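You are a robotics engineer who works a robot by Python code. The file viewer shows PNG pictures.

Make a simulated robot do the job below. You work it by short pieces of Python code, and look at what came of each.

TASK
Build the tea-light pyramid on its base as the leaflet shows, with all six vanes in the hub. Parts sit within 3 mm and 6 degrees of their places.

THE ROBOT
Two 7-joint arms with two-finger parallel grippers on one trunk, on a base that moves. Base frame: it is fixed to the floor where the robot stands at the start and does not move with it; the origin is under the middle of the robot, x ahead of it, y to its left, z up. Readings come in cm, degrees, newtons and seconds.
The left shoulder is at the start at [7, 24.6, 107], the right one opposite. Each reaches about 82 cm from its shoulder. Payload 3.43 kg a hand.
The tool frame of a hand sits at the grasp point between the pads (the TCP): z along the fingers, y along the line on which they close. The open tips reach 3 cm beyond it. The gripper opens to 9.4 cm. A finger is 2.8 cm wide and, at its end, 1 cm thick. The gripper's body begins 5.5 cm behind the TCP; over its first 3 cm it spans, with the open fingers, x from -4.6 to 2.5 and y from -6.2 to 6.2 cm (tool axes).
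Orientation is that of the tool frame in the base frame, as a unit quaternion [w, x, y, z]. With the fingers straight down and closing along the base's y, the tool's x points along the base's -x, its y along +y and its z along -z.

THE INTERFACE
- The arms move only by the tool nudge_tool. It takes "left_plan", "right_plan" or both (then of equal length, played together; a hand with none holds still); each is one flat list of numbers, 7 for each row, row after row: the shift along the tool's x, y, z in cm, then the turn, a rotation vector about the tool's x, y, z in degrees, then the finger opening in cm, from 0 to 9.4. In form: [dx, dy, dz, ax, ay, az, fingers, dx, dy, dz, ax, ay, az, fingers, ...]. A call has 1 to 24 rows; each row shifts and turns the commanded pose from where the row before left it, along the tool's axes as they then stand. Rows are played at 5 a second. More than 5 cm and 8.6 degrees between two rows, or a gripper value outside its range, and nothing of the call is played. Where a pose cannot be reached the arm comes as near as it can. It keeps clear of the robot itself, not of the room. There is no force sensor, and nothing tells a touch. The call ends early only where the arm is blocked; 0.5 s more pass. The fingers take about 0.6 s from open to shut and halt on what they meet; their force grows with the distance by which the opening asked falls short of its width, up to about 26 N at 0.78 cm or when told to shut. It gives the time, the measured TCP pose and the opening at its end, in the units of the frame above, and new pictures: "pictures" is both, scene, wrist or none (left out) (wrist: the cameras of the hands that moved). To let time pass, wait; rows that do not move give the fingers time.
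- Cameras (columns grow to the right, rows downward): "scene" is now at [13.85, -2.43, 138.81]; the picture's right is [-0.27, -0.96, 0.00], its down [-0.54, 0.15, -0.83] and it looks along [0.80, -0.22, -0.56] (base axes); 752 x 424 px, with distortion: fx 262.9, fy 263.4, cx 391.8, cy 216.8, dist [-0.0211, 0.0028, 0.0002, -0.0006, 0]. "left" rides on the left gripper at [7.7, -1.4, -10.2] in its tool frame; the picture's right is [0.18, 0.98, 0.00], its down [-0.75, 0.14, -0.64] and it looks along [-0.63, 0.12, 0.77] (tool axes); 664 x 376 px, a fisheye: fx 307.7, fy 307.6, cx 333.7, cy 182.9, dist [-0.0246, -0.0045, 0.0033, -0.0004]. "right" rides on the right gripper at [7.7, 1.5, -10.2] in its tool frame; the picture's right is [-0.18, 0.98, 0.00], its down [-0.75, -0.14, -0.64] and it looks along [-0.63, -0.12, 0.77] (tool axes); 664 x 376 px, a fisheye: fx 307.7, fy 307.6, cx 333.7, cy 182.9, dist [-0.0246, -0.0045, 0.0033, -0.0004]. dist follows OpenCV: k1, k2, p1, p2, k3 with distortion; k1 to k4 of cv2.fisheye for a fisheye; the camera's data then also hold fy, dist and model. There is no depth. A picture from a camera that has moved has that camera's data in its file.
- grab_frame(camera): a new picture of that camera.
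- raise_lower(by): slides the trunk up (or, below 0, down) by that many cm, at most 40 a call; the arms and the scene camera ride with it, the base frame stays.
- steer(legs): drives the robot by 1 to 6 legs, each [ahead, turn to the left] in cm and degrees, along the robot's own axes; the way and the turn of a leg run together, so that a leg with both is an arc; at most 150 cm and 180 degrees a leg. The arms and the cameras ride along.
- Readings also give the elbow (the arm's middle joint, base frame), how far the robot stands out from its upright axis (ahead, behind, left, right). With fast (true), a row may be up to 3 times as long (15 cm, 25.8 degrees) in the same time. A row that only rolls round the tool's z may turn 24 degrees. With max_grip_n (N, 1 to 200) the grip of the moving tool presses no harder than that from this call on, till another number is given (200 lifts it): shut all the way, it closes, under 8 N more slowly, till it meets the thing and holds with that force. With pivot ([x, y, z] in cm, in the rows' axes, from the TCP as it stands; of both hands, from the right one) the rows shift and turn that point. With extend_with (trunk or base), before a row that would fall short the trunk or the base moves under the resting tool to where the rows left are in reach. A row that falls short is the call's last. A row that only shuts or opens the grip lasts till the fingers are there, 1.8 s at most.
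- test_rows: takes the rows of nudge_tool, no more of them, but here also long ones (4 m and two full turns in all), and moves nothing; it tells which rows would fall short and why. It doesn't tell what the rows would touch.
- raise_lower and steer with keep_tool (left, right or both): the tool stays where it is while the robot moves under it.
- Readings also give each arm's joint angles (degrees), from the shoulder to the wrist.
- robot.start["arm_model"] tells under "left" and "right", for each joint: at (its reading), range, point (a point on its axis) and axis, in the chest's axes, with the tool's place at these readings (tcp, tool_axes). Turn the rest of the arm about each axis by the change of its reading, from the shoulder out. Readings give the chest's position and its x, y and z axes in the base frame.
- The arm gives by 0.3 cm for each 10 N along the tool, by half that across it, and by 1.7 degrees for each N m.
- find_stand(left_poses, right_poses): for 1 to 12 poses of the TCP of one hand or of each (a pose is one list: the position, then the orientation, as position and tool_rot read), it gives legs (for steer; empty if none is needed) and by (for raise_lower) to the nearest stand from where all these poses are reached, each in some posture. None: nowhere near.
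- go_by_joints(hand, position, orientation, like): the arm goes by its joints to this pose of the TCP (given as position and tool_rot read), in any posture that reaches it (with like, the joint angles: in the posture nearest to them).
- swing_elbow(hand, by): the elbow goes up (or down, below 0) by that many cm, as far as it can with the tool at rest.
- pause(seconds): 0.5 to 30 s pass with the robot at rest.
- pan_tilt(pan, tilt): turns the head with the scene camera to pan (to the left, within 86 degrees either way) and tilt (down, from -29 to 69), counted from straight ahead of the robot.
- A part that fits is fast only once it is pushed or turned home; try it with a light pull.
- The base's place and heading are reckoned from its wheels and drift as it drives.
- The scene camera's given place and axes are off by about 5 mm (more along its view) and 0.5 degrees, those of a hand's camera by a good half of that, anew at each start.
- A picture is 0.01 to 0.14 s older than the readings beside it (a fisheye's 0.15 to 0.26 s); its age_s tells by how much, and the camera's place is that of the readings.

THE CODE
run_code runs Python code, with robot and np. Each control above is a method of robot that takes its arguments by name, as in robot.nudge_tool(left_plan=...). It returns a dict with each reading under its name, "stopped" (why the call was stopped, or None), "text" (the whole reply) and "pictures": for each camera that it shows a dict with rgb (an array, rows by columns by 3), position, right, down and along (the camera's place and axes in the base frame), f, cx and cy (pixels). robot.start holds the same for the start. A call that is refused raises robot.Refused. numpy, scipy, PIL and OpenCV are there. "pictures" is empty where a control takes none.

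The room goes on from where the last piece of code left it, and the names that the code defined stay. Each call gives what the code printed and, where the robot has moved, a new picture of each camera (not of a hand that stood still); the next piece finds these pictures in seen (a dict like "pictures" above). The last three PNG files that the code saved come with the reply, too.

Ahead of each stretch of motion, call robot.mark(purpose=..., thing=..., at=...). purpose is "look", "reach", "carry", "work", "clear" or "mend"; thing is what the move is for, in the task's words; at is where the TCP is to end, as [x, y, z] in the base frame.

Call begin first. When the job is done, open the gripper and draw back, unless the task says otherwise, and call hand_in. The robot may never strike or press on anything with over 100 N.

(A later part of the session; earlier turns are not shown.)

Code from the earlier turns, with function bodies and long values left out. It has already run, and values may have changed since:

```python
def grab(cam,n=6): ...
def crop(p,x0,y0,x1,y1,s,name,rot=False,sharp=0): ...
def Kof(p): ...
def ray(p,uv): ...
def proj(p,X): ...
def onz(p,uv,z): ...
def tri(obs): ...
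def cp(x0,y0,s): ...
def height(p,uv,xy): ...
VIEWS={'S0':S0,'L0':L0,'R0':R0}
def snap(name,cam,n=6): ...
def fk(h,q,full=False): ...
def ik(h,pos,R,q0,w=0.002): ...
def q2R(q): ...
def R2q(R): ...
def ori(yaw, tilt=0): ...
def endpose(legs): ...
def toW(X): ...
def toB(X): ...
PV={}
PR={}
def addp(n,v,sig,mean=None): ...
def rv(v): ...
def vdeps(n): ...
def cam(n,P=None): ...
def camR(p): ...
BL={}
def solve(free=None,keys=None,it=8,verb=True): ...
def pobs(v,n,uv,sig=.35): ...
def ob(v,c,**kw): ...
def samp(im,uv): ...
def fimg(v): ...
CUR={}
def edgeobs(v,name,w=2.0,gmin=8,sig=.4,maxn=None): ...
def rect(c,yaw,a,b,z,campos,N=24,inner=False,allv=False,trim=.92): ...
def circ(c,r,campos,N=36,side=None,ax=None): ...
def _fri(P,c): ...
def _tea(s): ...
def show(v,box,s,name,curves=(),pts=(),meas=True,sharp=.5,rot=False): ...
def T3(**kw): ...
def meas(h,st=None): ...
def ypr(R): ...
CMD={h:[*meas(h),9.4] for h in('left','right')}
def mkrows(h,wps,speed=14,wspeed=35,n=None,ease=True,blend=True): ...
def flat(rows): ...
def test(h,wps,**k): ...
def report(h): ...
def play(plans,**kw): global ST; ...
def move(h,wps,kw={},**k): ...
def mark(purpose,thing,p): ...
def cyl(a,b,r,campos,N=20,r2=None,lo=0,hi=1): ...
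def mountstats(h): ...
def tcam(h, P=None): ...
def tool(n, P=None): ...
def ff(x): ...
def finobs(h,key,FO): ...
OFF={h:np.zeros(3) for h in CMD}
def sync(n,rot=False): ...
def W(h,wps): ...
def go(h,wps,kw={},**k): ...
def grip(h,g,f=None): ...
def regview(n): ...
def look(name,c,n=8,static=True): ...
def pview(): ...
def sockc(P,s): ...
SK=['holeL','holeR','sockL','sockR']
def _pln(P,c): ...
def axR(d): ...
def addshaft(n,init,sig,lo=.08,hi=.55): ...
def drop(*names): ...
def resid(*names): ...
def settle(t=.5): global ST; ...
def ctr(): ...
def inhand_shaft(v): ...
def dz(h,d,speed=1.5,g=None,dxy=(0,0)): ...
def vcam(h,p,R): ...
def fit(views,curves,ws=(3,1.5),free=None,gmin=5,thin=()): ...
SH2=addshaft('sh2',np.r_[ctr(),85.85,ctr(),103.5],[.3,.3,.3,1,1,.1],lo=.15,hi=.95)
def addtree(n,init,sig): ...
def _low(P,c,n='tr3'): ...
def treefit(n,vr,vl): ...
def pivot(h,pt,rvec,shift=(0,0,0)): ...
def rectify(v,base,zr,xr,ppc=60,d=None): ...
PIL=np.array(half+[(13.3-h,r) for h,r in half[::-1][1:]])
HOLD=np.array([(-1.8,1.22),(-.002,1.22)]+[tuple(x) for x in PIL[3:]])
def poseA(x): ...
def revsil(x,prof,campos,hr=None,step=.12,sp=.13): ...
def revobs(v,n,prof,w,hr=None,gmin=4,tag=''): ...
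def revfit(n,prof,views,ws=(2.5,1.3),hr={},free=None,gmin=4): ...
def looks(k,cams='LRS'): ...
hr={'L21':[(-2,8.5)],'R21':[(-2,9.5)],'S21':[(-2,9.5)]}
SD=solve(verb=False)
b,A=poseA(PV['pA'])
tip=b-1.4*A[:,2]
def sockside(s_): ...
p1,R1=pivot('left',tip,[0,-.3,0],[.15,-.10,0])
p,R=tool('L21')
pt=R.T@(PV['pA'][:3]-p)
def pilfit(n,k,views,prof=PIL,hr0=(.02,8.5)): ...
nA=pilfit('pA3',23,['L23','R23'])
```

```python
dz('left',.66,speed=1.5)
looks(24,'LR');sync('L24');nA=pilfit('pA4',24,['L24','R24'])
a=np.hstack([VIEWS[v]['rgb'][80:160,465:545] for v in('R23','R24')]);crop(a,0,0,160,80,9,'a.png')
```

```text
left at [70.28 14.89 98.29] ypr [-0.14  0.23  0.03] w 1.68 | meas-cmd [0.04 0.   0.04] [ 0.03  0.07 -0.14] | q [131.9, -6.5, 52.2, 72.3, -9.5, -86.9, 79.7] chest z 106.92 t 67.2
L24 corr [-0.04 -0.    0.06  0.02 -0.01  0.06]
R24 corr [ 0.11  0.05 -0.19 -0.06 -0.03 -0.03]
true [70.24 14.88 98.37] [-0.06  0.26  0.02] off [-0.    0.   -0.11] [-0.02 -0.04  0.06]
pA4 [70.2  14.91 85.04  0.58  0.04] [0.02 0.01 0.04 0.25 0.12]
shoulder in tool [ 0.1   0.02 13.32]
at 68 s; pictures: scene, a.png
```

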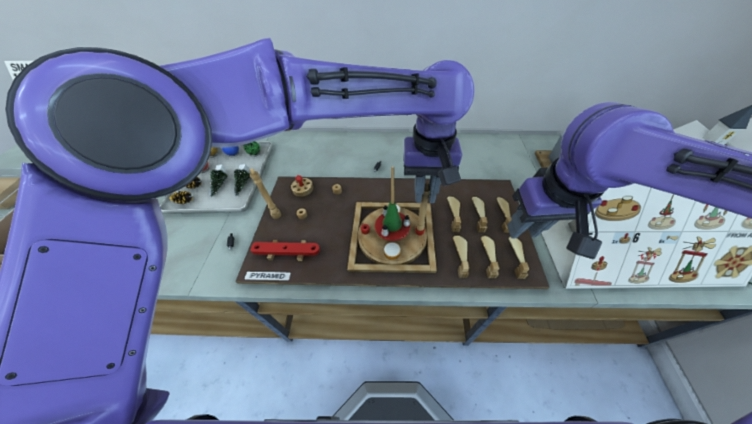

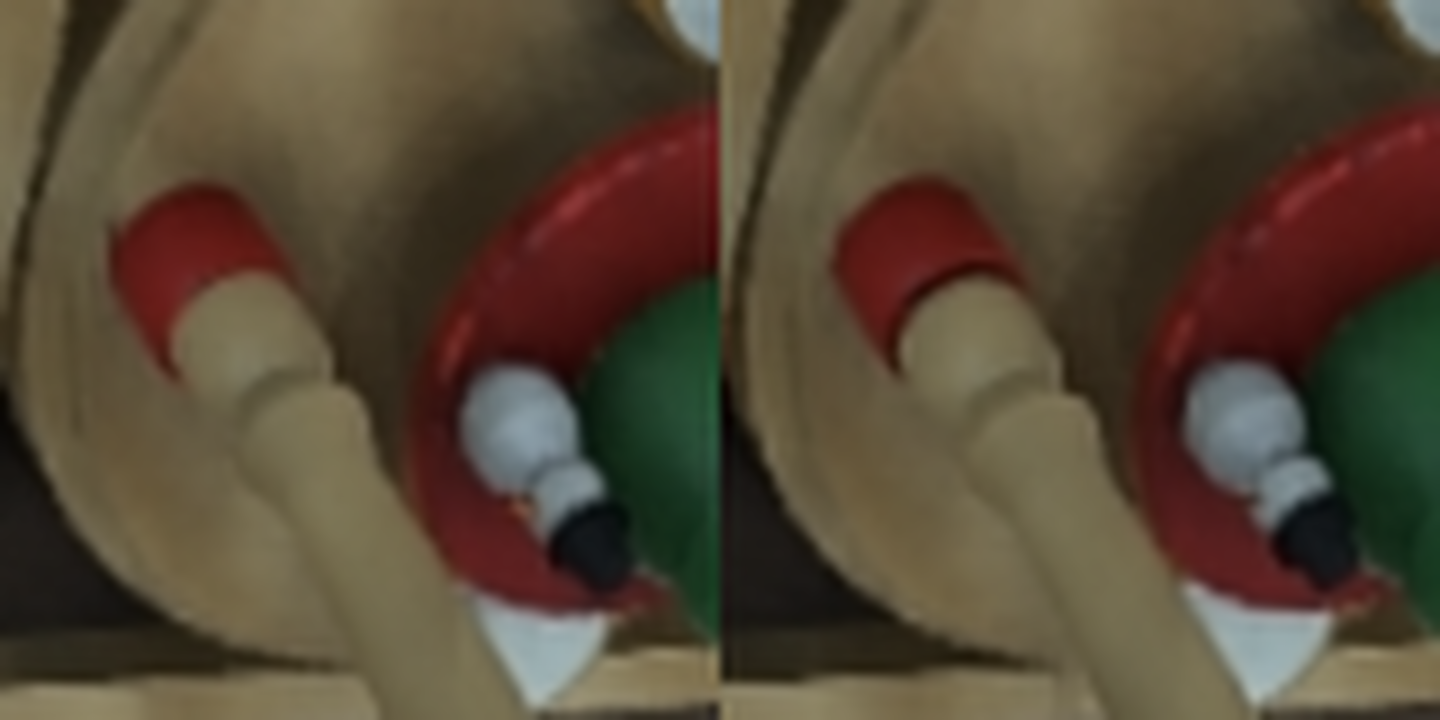

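```python
mark('work','pillar',tool('L23')[0])
dz('left',-.25,speed=1.5)
p=tool('L23')[0];b,A=poseA(PV['pL']);tgt=b+A[:,2]*13.4
mark('clear','pillar',p+[0,0,6])
grip('left',3.0)
OFF['left']=np.array([-.03,.02,-.08])
go('left',[(p+[0,0,5.5],ori(0),3.2)],speed=10,ease=False)
hov=np.r_[tgt[:2],101.8]
mark('reach','second pillar',tgt)
go('left',[([72.5,16.3,107.3],None,3.2),([76,24,107.6],None,3.3),([76.6,46,105],None,3.4),(hov,None,3.4)],speed=17)
looks(25);sync('L25')
addp('pA5',[*sockc(PV,-1)[:2],84.85,0,0],[.1,.1,.1,3,3])
nA=revfit('pA5',PIL,['R25','S25'],hr={'R25':[(.02,15)],'S25':[(.02,15)]},ws=(4,2.5,1.3))
nL=revobs('L25','pL',HOLD,1.5,[(-1,15)])
show('L25',(250,0,430,200),5,'a.png',[nL]);show('R25',(470,90,640,280),6,'b.png',[nA['R25']]+SH2);
```

```text
left at [70.31 14.88 98.13] ypr [-0.14  0.23  0.03] w 1.68 | meas-cmd [ 0.08 -0.01  0.13] [ 0.03  0.07 -0.14] | q [131.8, -6.4, 52.1, 72.6, -9.7, -86.4, 79.6] chest z 106.93 t 68.2
left at [70.17 14.91 98.06] ypr [-0.02  0.1   0.13] w 2.99 | meas-cmd [-0.07  0.02  0.06] [ 0.13  0.2  -0.02] | q [131.7, -6.5, 52.0, 72.4, -9.7, -86.5, 79.6] chest z 106.93 t 68.8
left at [ 70.18  14.85 103.71] ypr [-0.14  0.23  0.03] w 3.2 | meas-cmd [ 0.01 -0.09  0.12] [ 0.03 -0.23 -0.14] | q [134.9, -6.2, 54.5, 67.8, -3.8, -95.9, 81.8] chest z 106.88 t 70.2
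left at [ 76.42  52.6  101.77] ypr [-0.14  0.03 -0.23] w 3.34 | meas-cmd [-0.07  0.11  0.05] [-0.23 -0.03 -0.14] | q [137.4, 40.0, 40.7, 80.4, -22.3, -100.7, 53.3] chest z 107.1 t 73.7
L25 corr [ 0.03  0.01  0.07 -0.03 -0.07  0.08]
R25 corr [ 0.11  0.05 -0.19 -0.07 -0.02 -0.04]
S25 corr [ 0.01 -0.01 -0.01  0.   -0.    0.01]
true [ 76.47  52.6  101.84] [-0.02  0.2  -0.18] off [ 0.02 -0.11 -0.12] [0.18 0.2  0.02]
pA5 [70.25 14.98 84.76 -0.27 -0.1 ] [0.03 0.02 0.02 0.2  0.14]
at 74 s; pictures: scene, left, a.png, b.png
```

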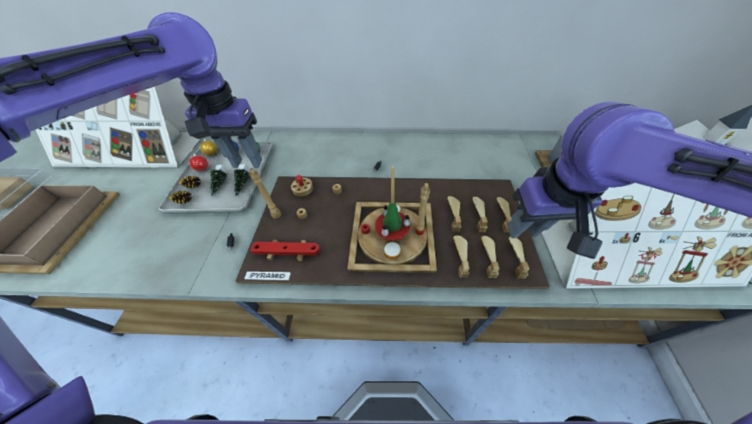

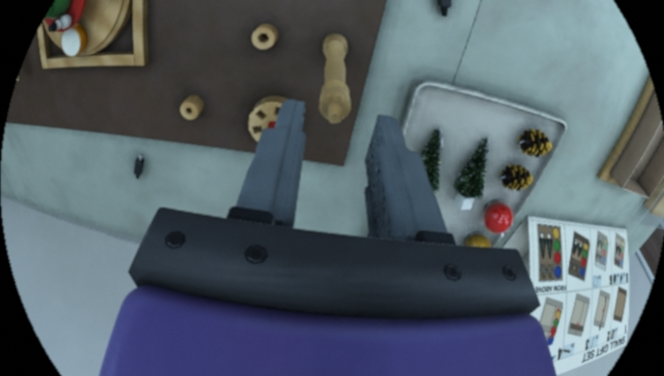

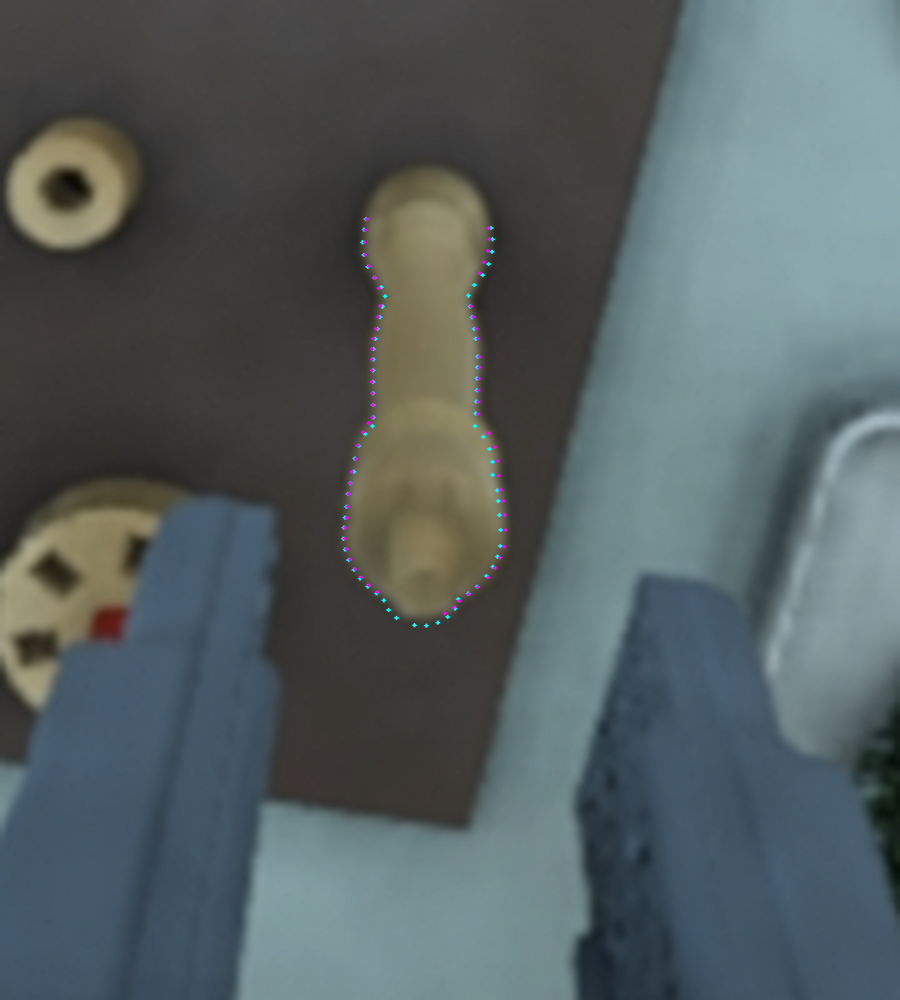

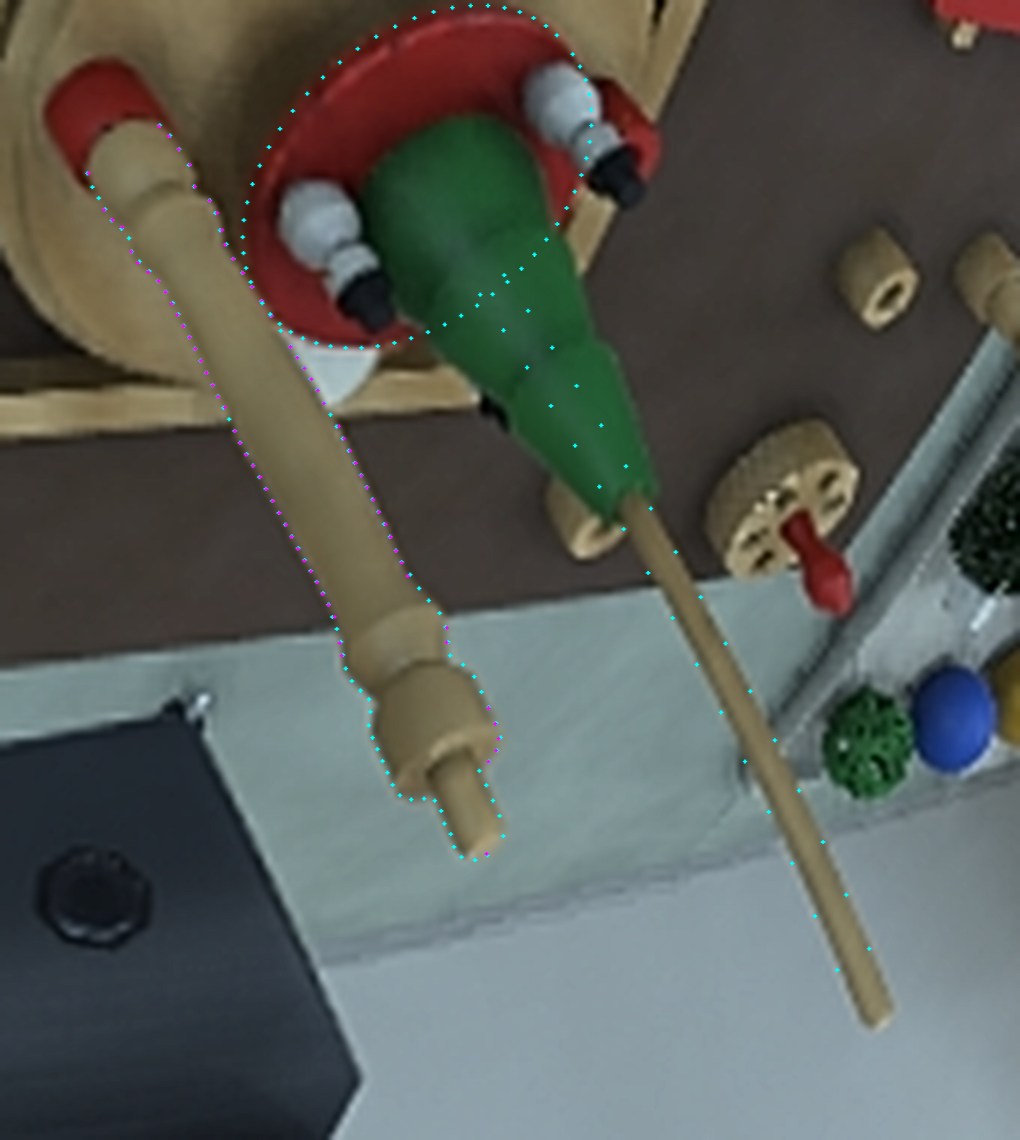

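```python
_regview=regview
def regview(n):
    _regview(n)
    if VIEWS[n]['cam']!='scene': PR['v_'+n]=(np.zeros(6),np.array([.09]*3+[.08]*3))
for n in('R19','R21','R22','R23','R24','R25'): PR['v_'+n]=(np.zeros(6),np.array([.15]*3+[.08]*3))
drop('pL@L25')
b,A=poseA(PV['pL']);tgt=b+A[:,2]*13.4
OFF['left']=np.array([0,-.05,-.1])
go('left',[(tgt,ori(0),3.0)],speed=8)
grip('left',0,20)
p=tgt;pt=np.array([.03,0,13.38])
sL=sockc(PV,1);tg=sL+[0,0,2.2]-ori(0)@pt
wp=[(p+[0,0,2.5],None,0),(p+[-.5,-2,5.0],None,0),(tg+[1,4,1],None,0),(tg,None,0)]
mark('carry','second pillar',tg-[0,0,2.2])
go('left',wp,speed=14)
looks(26);sync('L26')
for v in('L26','R26','S26'): BL.pop(('e',v,'teaF'),None)
p,R=tool('L26');addp('pB',[*(p+R@pt),0,0],[.5,.5,.1,2,2])
hr={'L26':[(-2,8.5)],'R26':[(2.5,9.5)],'S26':[(-2,9.5)]}
edgeobs('L26','ssL',1.3,gmin=5)
nB=revfit('pB',PIL,['L26','R26','S26'],hr=hr,free=['pB','v_L26'])
b,A=poseA(PV['pB']);tip=b-1.4*A[:,2];print('tip',tip,'err',tip-sockc(PV,1));resid(*nB.values(),'ssL')
show('L26',(290,20,380,140),9,'a.png',[nB['L26']]+SK+['ssL']);show('R26',(530,80,664,230),8,'b.png',[nB['R26']]+SK);
```

```text
left at [76.67 52.33 96.13] ypr [-0.02 -0.    0.  ] w 3.03 | meas-cmd [ 0.15 -0.09  0.05] [ 0.    0.   -0.02] | q [133.0, 41.3, 39.7, 83.8, -28.9, -92.4, 51.6] chest z 106.91 t 75.9
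left at [76.68 52.34 96.13] ypr [-0.02 -0.    0.  ] w 1.68 | meas-cmd [ 0.16 -0.08  0.05] [ 0.    0.   -0.02] | q [133.0, 41.3, 39.7, 83.8, -28.8, -92.4, 51.5] chest z 106.91 t 76.8
left at [ 70.42  28.23 100.31] ypr [-0.02 -0.    0.  ] w 1.68 | meas-cmd [0.08 0.17 0.07] [ 0.    0.   -0.02] | q [137.5, 16.3, 50.2, 90.5, -17.0, -87.5, 75.4] chest z 106.96 t 79.9
L26 corr [ 0.01 -0.01  0.05 -0.09 -0.06  0.  ]
R26 corr [ 0.1   0.05 -0.21 -0.04 -0.08 -0.03]
S26 corr [ 0.01 -0.   -0.01  0.   -0.    0.01]
true [ 70.41  28.15 100.39] [-0.01  0.05 -0.15] off [-0.06 -0.09 -0.14] [0.15 0.05 0.01]
pB [70.26 28.12 87.06  0.2   0.29] [0.02 0.01 0.04 0.28 0.13]
tip [70.26 28.12 85.66] err [-0.05 -0.    0.89]
L26 ssL 10 0.02 0.10; L26 pB@L26 38 0.03 0.21; R26 pB@R26 24 -0.08 0.11; S26 pB@S26 24 -0.10 0.11;
at 80 s; pictures: scene, left, a.png, b.png
```

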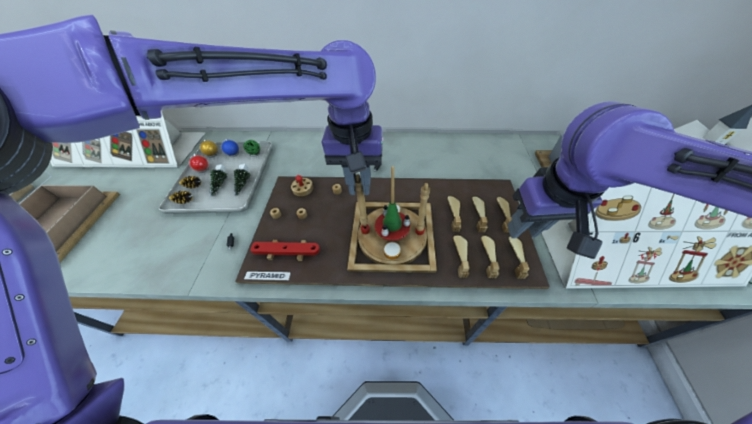

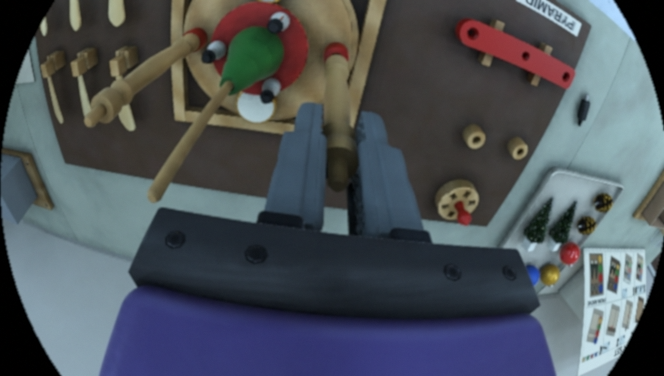

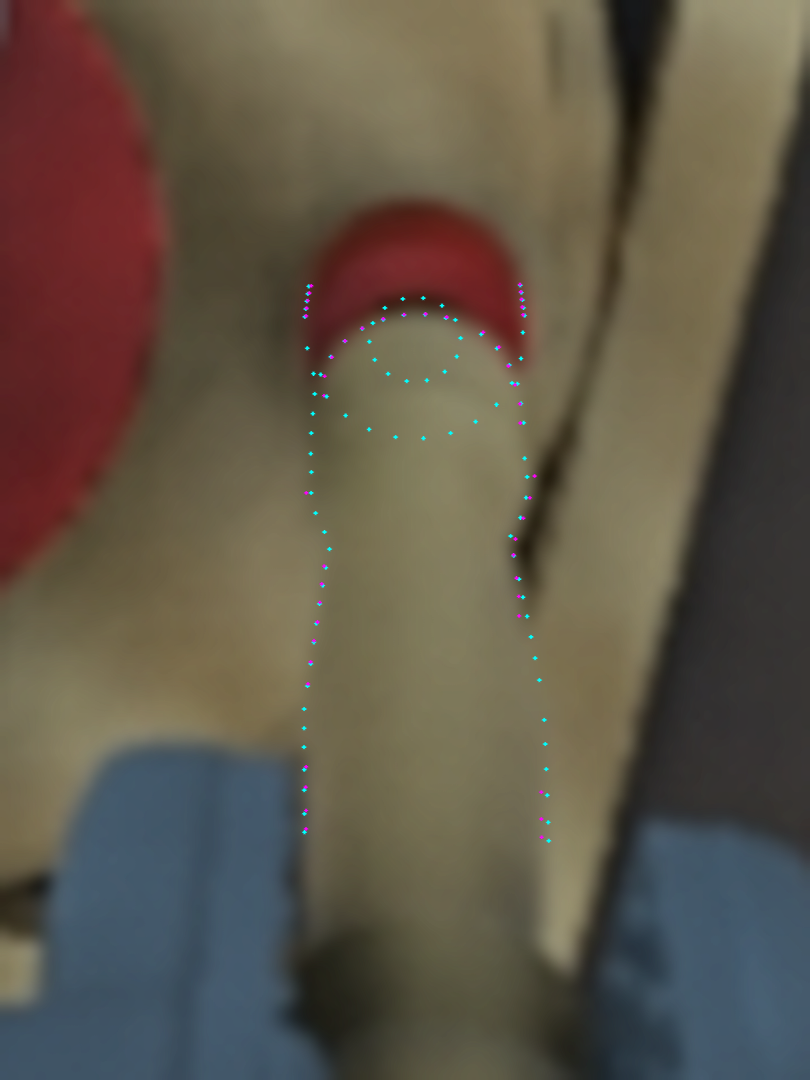

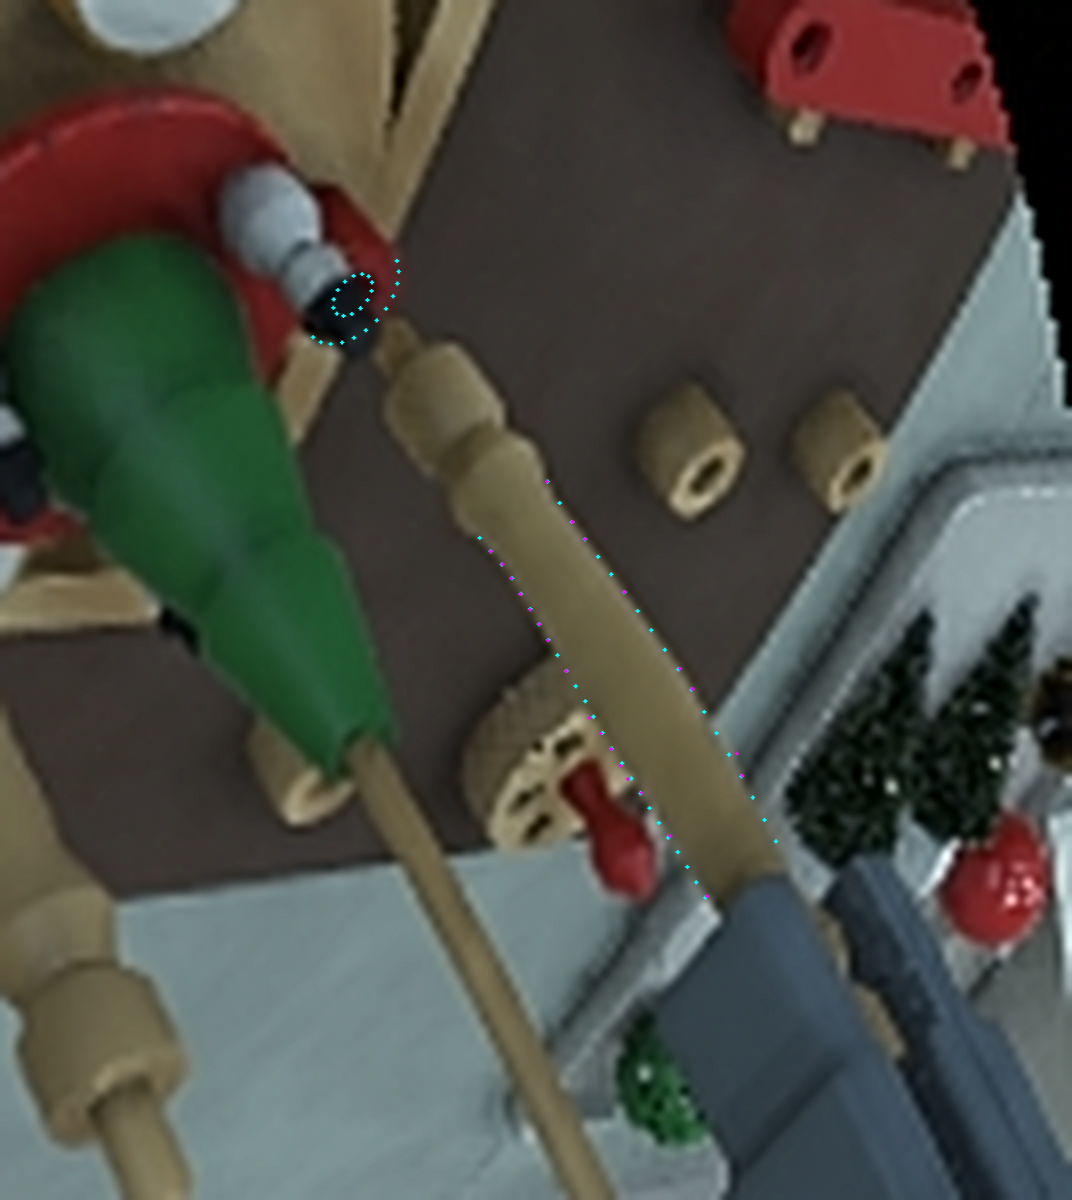

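```python
hr['R26']=[(-2,9.5)]
nB=revfit('pB',PIL,['L26','R26','S26'],hr=hr,free=['pB','v_L26'])
b,A=poseA(PV['pB']);tip=b-1.4*A[:,2];e=tip-sockc(PV,1);print('err',e)
p,R=tool('L26');pt=R.T@(PV['pB'][:3]-p)
p1=CMD['left'][0]-[e[0],e[1],0]
move('left',[(p1-[0,0,.3],None,0),(p1-[0,0,1.7],None,0)],speed=2)
looks(27,'LR');sync('L27');nB=pilfit('pB2',27,['L27','R27'])
```

```text
pB [70.27 28.12 87.05  0.08  0.3 ] [0.01 0.01 0.03 0.23 0.13]
err [-0.04 -0.    0.89]
left at [70.49 28.2  98.71] ypr [-0.14  0.02 -0.11] w 1.68 | meas-cmd [0.11 0.13 0.17] [-0.11 -0.02 -0.14] | q [136.4, 15.9, 49.3, 91.5, -18.9, -84.8, 74.9] chest z 106.96 t 82.2
L27 corr [-0.01 -0.04 -0.03  0.   -0.   -0.02]
R27 corr [ 0.11  0.06 -0.2  -0.06 -0.03 -0.03]
true [70.48 28.15 98.66] [-0.02  0.02 -0.14] off [-0.1  -0.08 -0.12] [0.14 0.02 0.02]
pB2 [70.33 28.13 85.33  0.21  0.19] [0.01 0.01 0.03 0.24 0.15]
shoulder in tool [ 0.16  0.01 13.33]
at 83 s; pictures: scene, left
```

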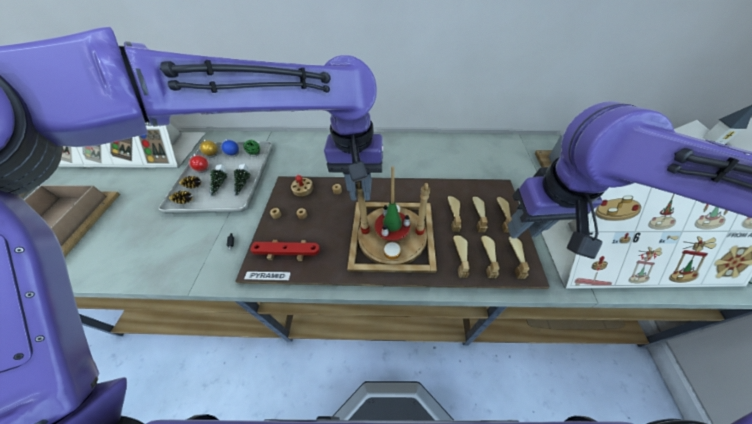

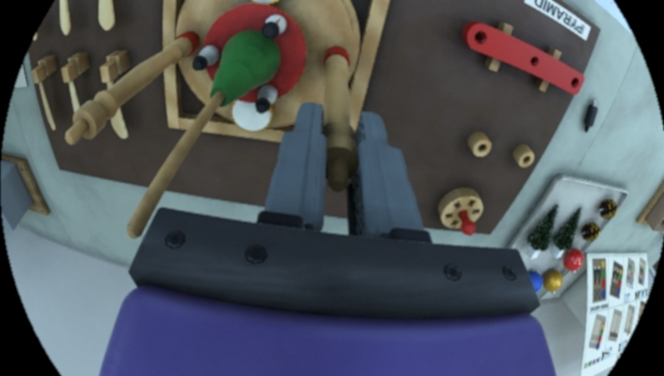

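```python
mark('work','second pillar',tool('L27')[0]-[0,0,.5])
dz('left',-.72,speed=1.5,dxy=(-.03,-.01))
looks(28,'LR');sync('L28');nB=pilfit('pB3',28,['L28','R28'])
addp('bms',[6.62,1.3,1.25,.47,.42,1.3],[.2,.2,.3,.1,.1,.2])  # hole pitch, half width, thickness, end hole r, mid hole r, end radius
def addbeam(n,init,sig):
    addp(n,init,sig)  # centre of the top face, then rotation (x,y,z degrees)
    def fr(P): return P[n][:3],rv([0,0,P[n][5]])@rv([P[n][3],P[n][4],0])
    def outline(P,c):
        o,A=fr(P);s=P['bms'];Xs=[];Ns=[]
        t=np.linspace(-1,1,22)*s[0]
        for sg in(1,-1): Xs.append(np.c_[np.full(22,sg*s[1]),t,np.zeros(22)]);Ns.append(np.tile([sg,0,0.],(22,1)))
        a=np.radians(np.linspace(15,165,9))
        for sg in(1,-1):
            D=np.c_[np.cos(a),sg*np.sin(a),np.zeros(9)];Xs.append(D*[s[1],s[5],0]+[0,sg*s[0],0]);Ns.append(D)
        X=np.vstack(Xs);N=np.vstack(Ns);cl=A.T@(c-o);near=((cl-X)*N).sum(1)>0
        X=X-np.outer(near,[0,0,s[2]]);T=np.c_[-N[:,1],N[:,0],np.zeros(len(N))]
        return X@A.T+o,T@A.T,np.ones(len(X),bool)
    def hole(k):
        def f(P,c):
            o,A=fr(P);s=P['bms'];return circ(o+A[:,1]*k*s[0],s[3] if k else s[4],c,N=14,ax=A)
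        return f
    CUR[n+'o']=([n,'bms'],outline)
    for k,t in((1,'L'),(0,'M'),(-1,'R')): CUR[n+t]=([n,'bms'],hole(k))
    return [n+t for t in'oLMR']
BM0=addbeam('bm0',[*PV['bM'],0,0,-.4],[.5,.5,.5,.1,.1,2])
SD=fit(['L28','L26','L21','L7','R2','L0','R25'],BM0,(3,2,1.3),free=['bm0','bms'])
print(PV['bm0'],PV['bms'],SD['bms']);resid(*BM0)
show('L28',(455,10,600,110),9,'a.png',BM0);show('R18',(490,20,570,100),10,'b.png',BM0);
```

```text
left at [70.39 28.03 98.18] ypr [-0.02  0.24 -0.08] w 1.68 | meas-cmd [ 0.04 -0.04  0.36] [-0.08 -0.24 -0.02] | q [136.1, 15.8, 49.0, 91.9, -19.6, -83.7, 74.8] chest z 106.97 t 84.0
L28 corr [ 0.03  0.09  0.01  0.02 -0.03 -0.01]
R28 corr [ 0.08  0.06 -0.2  -0.08 -0.02 -0.01]
true [70.42 28.1  98.18] [ 0.01  0.2  -0.12] off [-0.06 -0.04 -0.36] [ 0.12  0.2  -0.01]
pB3 [70.29 28.09 84.87  0.15  0.06] [0.02 0.01 0.03 0.24 0.16]
shoulder in tool [ 0.17  0.02 13.32]
[65.21 46.55 83.58  0.02 -0.04 -0.46] [6.6  1.32 1.15 0.55 0.45 1.36] [0.01 0.   0.02 0.01 0.01 0.02]
L28 bm0o 56 0.01 0.12; L28 bm0L 14 0.02 0.06; L28 bm0M 14 -0.15 0.16; L28 bm0R 14 -0.17 0.22; L26 bm0o 53 -0.02 0.08; L26 bm0L 14 0.15 0.15; L26 bm0M 14 0.05 0.11; L26 bm0R 14 -0.20 0.20; L21 bm0o 55 -0.02 0.11; L21 bm0L 12 0.17 0.17; L21 bm0M 14 0.07 0.13; L21 bm0R 14 0.05 0.05; L7 bm0o 56 0.01 0.11; L7 bm0L 14 0.18 0.18; L7 bm0M 14 0.07 0.07; L7 bm0R 14 -0.09 0.13; R2 bm0o 44 0.09 0.14; R2 bm0L 11 0.08 0.15; R2 bm0M 13 -0.07 0.12; R2 bm0R 12 -0.11 0.13; L0 bm0o 55 -0.21 0.26; L0 bm0L 14 0.54 0.54; L0 bm0M 11 0.08 0.16; L0 bm0R 14 0.20 0.20; R25 bm0o 21 0.05 0.12; R25 bm0R 13 -0.11 0.14;
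at 85 s; pictures: scene, left, a.png, b.png
```

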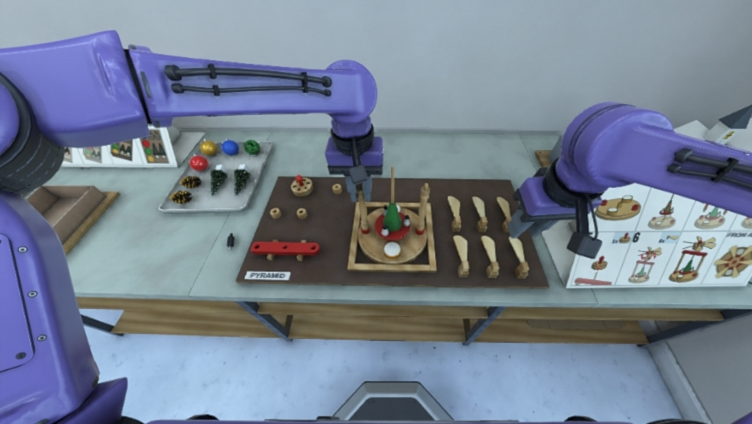

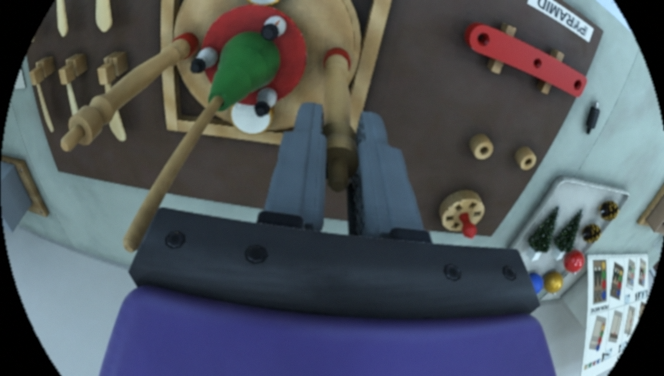

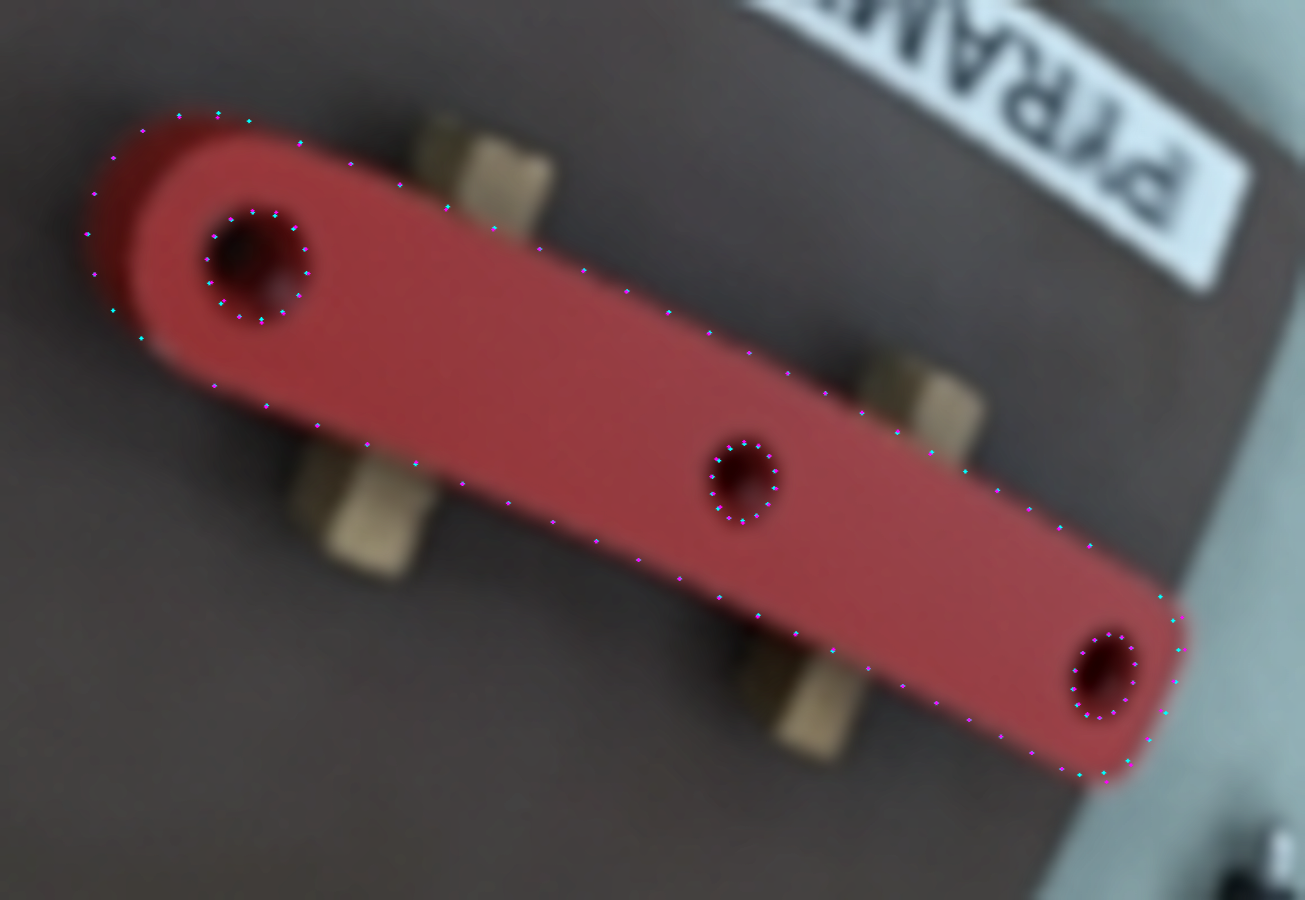

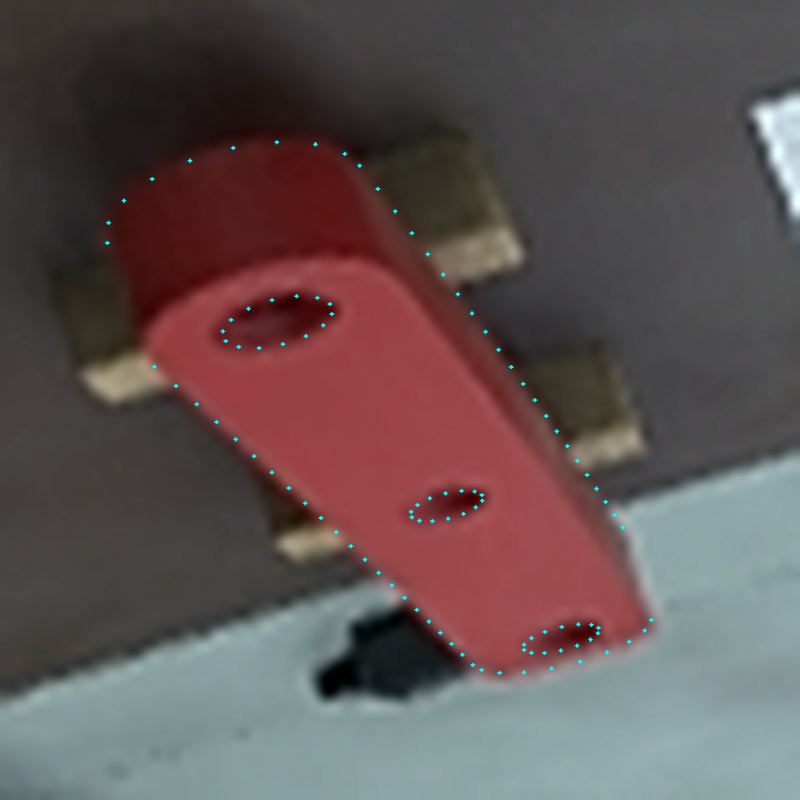

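```python
p=tool('L28')[0];OFF['left']=np.array([-.04,-.05,-.12])
mark('clear','second pillar',p+[0,0,5.5])
go('left',[(p,None,0)],speed=3);grip('left',3.0)
go('left',[(p+[0,0,5.5],ori(0),3.3)],speed=10,ease=False)
bm=PV['bm0'];Rb=ori(-90+bm[5]);gp=np.r_[bm[:2],85.1]
wp=[(p+[-1,4,6.5],ori(-12),3.6),([66.3,42,99],ori(-62),4.4),(gp+[0,0,7],ori(-87),4.6),(gp+[0,0,3.5],Rb,4.6)]
test('left',W('left',wp))
mark('reach','beam',gp)
go('left',wp,speed=15,wspeed=38)
looks(29);sync('L29')
show('L29',(200,0,480,240),4,'a.png',BM0);
```

```text
left at [70.43 28.01 98.18] ypr [-0.02  0.02 -0.11] w 1.68 | meas-cmd [ 0.05 -0.04  0.12] [-0.11 -0.02 -0.02] | q [136.2, 15.7, 49.0, 91.8, -19.3, -83.9, 74.7] chest z 106.89 t 85.1
left at [70.44 27.99 98.16] ypr [-0.02 -0.    0.  ] w 3.01 | meas-cmd [ 0.06 -0.06  0.1 ] [ 0.    0.   -0.02] | q [136.2, 15.7, 49.0, 91.8, -19.3, -83.8, 74.7] chest z 106.9 t 85.6
left at [ 70.31  28.02 103.71] ypr [-0.02  0.13 -0.1 ] w 3.3 | meas-cmd [-0.07 -0.03  0.15] [-0.1  -0.13 -0.02] | q [139.9, 15.7, 51.0, 87.8, -12.6, -92.6, 76.1] chest z 106.93 t 87.1
16 rows, max 2.29 6.79
every row is in reach
left at [65.28 46.74 88.5 ] ypr [-90.66   0.07   0.09] w 4.5 | meas-cmd [0.11 0.23 0.02] [-0.07 -0.09 -0.2 ] | q [120.4, 60.8, 57.2, 116.8, -51.4, -93.9, -12.1] chest z 106.68 t 90.6
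L29 corr [-0.02 -0.17  0.02 -0.03  0.09  0.03]
R29 corr [ 0.11  0.05 -0.22 -0.05  0.02 -0.01]
S29 corr [ 0.01 -0.    0.    0.    0.01  0.  ]
true [65.26 46.53 88.48] [-90.59   0.07  -0.04] off [-0.09 -0.02 -0.  ] [ 0.07 -0.04  0.13]
at 91 s; pictures: scene, left, a.png
```

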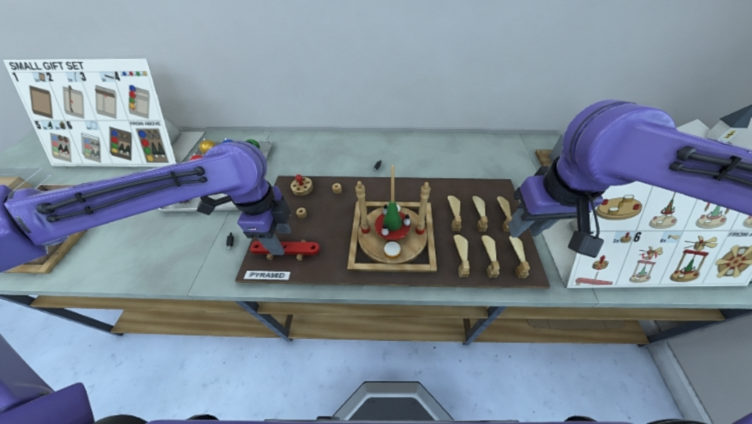

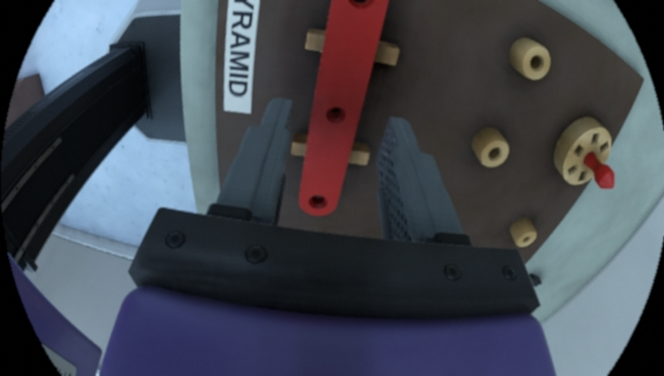

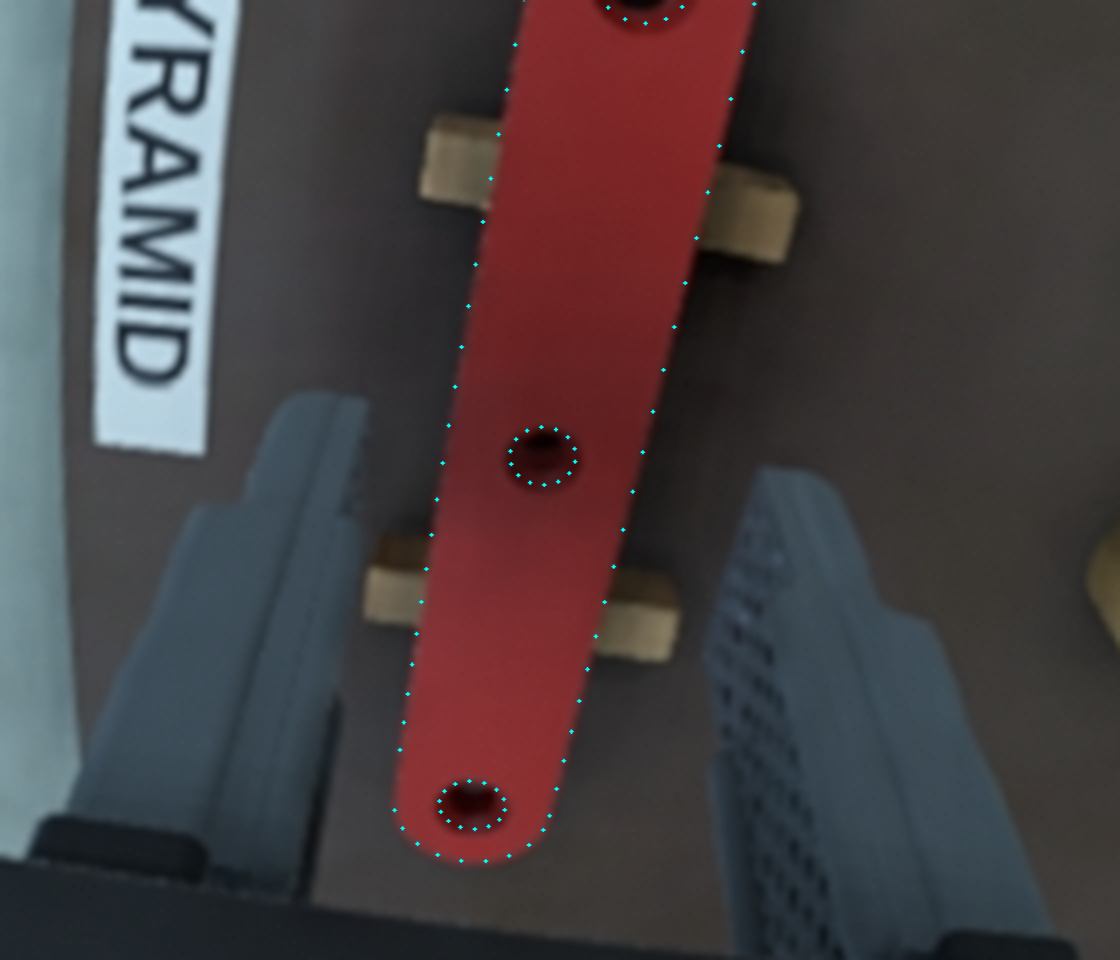

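```python
fit(['L29'],BM0,(2,1.3),free=['bm0','bms','v_L29']);sync('L29');bm=PV['bm0'];print(bm,PV['bms'])
gp=np.r_[bm[:2],85.1];Rb=ori(-90+bm[5])
go('left',[(gp,Rb,3.6)],speed=7);grip('left',0,20)
bt_=Rb.T@(bm[:3]-gp)
sy=PV['sock'][2];Rp=ori(-90+sy);tg=np.r_[PV['sh2'][3:5],104.4+1.2]-Rp@bt_
wp=[(gp+[0,0,3],None,0),([66.2,44.5,99],None,0),([68,39,106],Rp,0),([69.6,29,107.8],Rp,0),(tg+[0,2.5,.4],Rp,0),(tg,Rp,0)]
test('left',W('left',wp+[(tg-[0,0,6.3],None,0)]),speed=14)
mark('carry','beam',tg-[0,0,6.3])
go('left',wp,speed=14)
looks(30);sync('L30')
p,R=tool('L30');BM1=addbeam('bm1',[*(p+R@bt_),0,0,sy],[.5,.5,.3,1,1,1])
show('L30',(200,0,480,240),4,'a.png',BM1+SH2);show('R30',(500,130,664,340),5,'b.png',BM1+SH2);show('S30',(335,130,455,250),9,'c.png',BM1+SH2);
```

```text
true [65.25 46.53 88.47] [-90.57   0.08  -0.01] off [-0.08 -0.02  0.01] [ 0.08 -0.01  0.11]
[65.2  46.52 83.62  0.02 -0.04 -0.48] [6.59 1.32 1.19 0.56 0.46 1.33]
left at [65.17 46.52 85.2 ] ypr [-90.57  -0.     0.  ] w 3.62 | meas-cmd [0.05 0.01 0.09] [ 0.    0.   -0.09] | q [116.9, 60.0, 55.5, 116.5, -56.6, -88.9, -13.4] chest z 106.68 t 92.4
left at [65.2  46.52 85.17] ypr [-90.57   0.09  -0.07] w 2.55 | meas-cmd [0.08 0.02 0.06] [-0.09  0.07 -0.09] | q [116.8, 60.0, 55.5, 116.4, -56.6, -88.9, -13.5] chest z 106.68 t 93.3
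19 rows, max 2.77 0.01
every row is in reach
left at [ 70.21  21.61 107.15] ypr [-90.57  -0.     0.  ] w 2.55 | meas-cmd [0.01 0.09 0.06] [ 0.    0.   -0.06] | q [129.7, 10.2, 68.7, 75.8, -14.5, -108.3, 1.3] chest z 107.04 t 97.2
L30 corr [ 0.01 -0.08 -0.06 -0.04  0.01  0.02]
R30 corr [ 0.09  0.07 -0.2  -0.05  0.02  0.  ]
S30 corr [ 0.01 -0.01 -0.01  0.01 -0.01  0.01]
true [ 70.21  21.55 107.11] [-90.57   0.03  -0.08] off [-0.01 -0.03 -0.02] [ 0.03 -0.08  0.06]
at 98 s; pictures: scene, left, a.png, b.png, c.png
```

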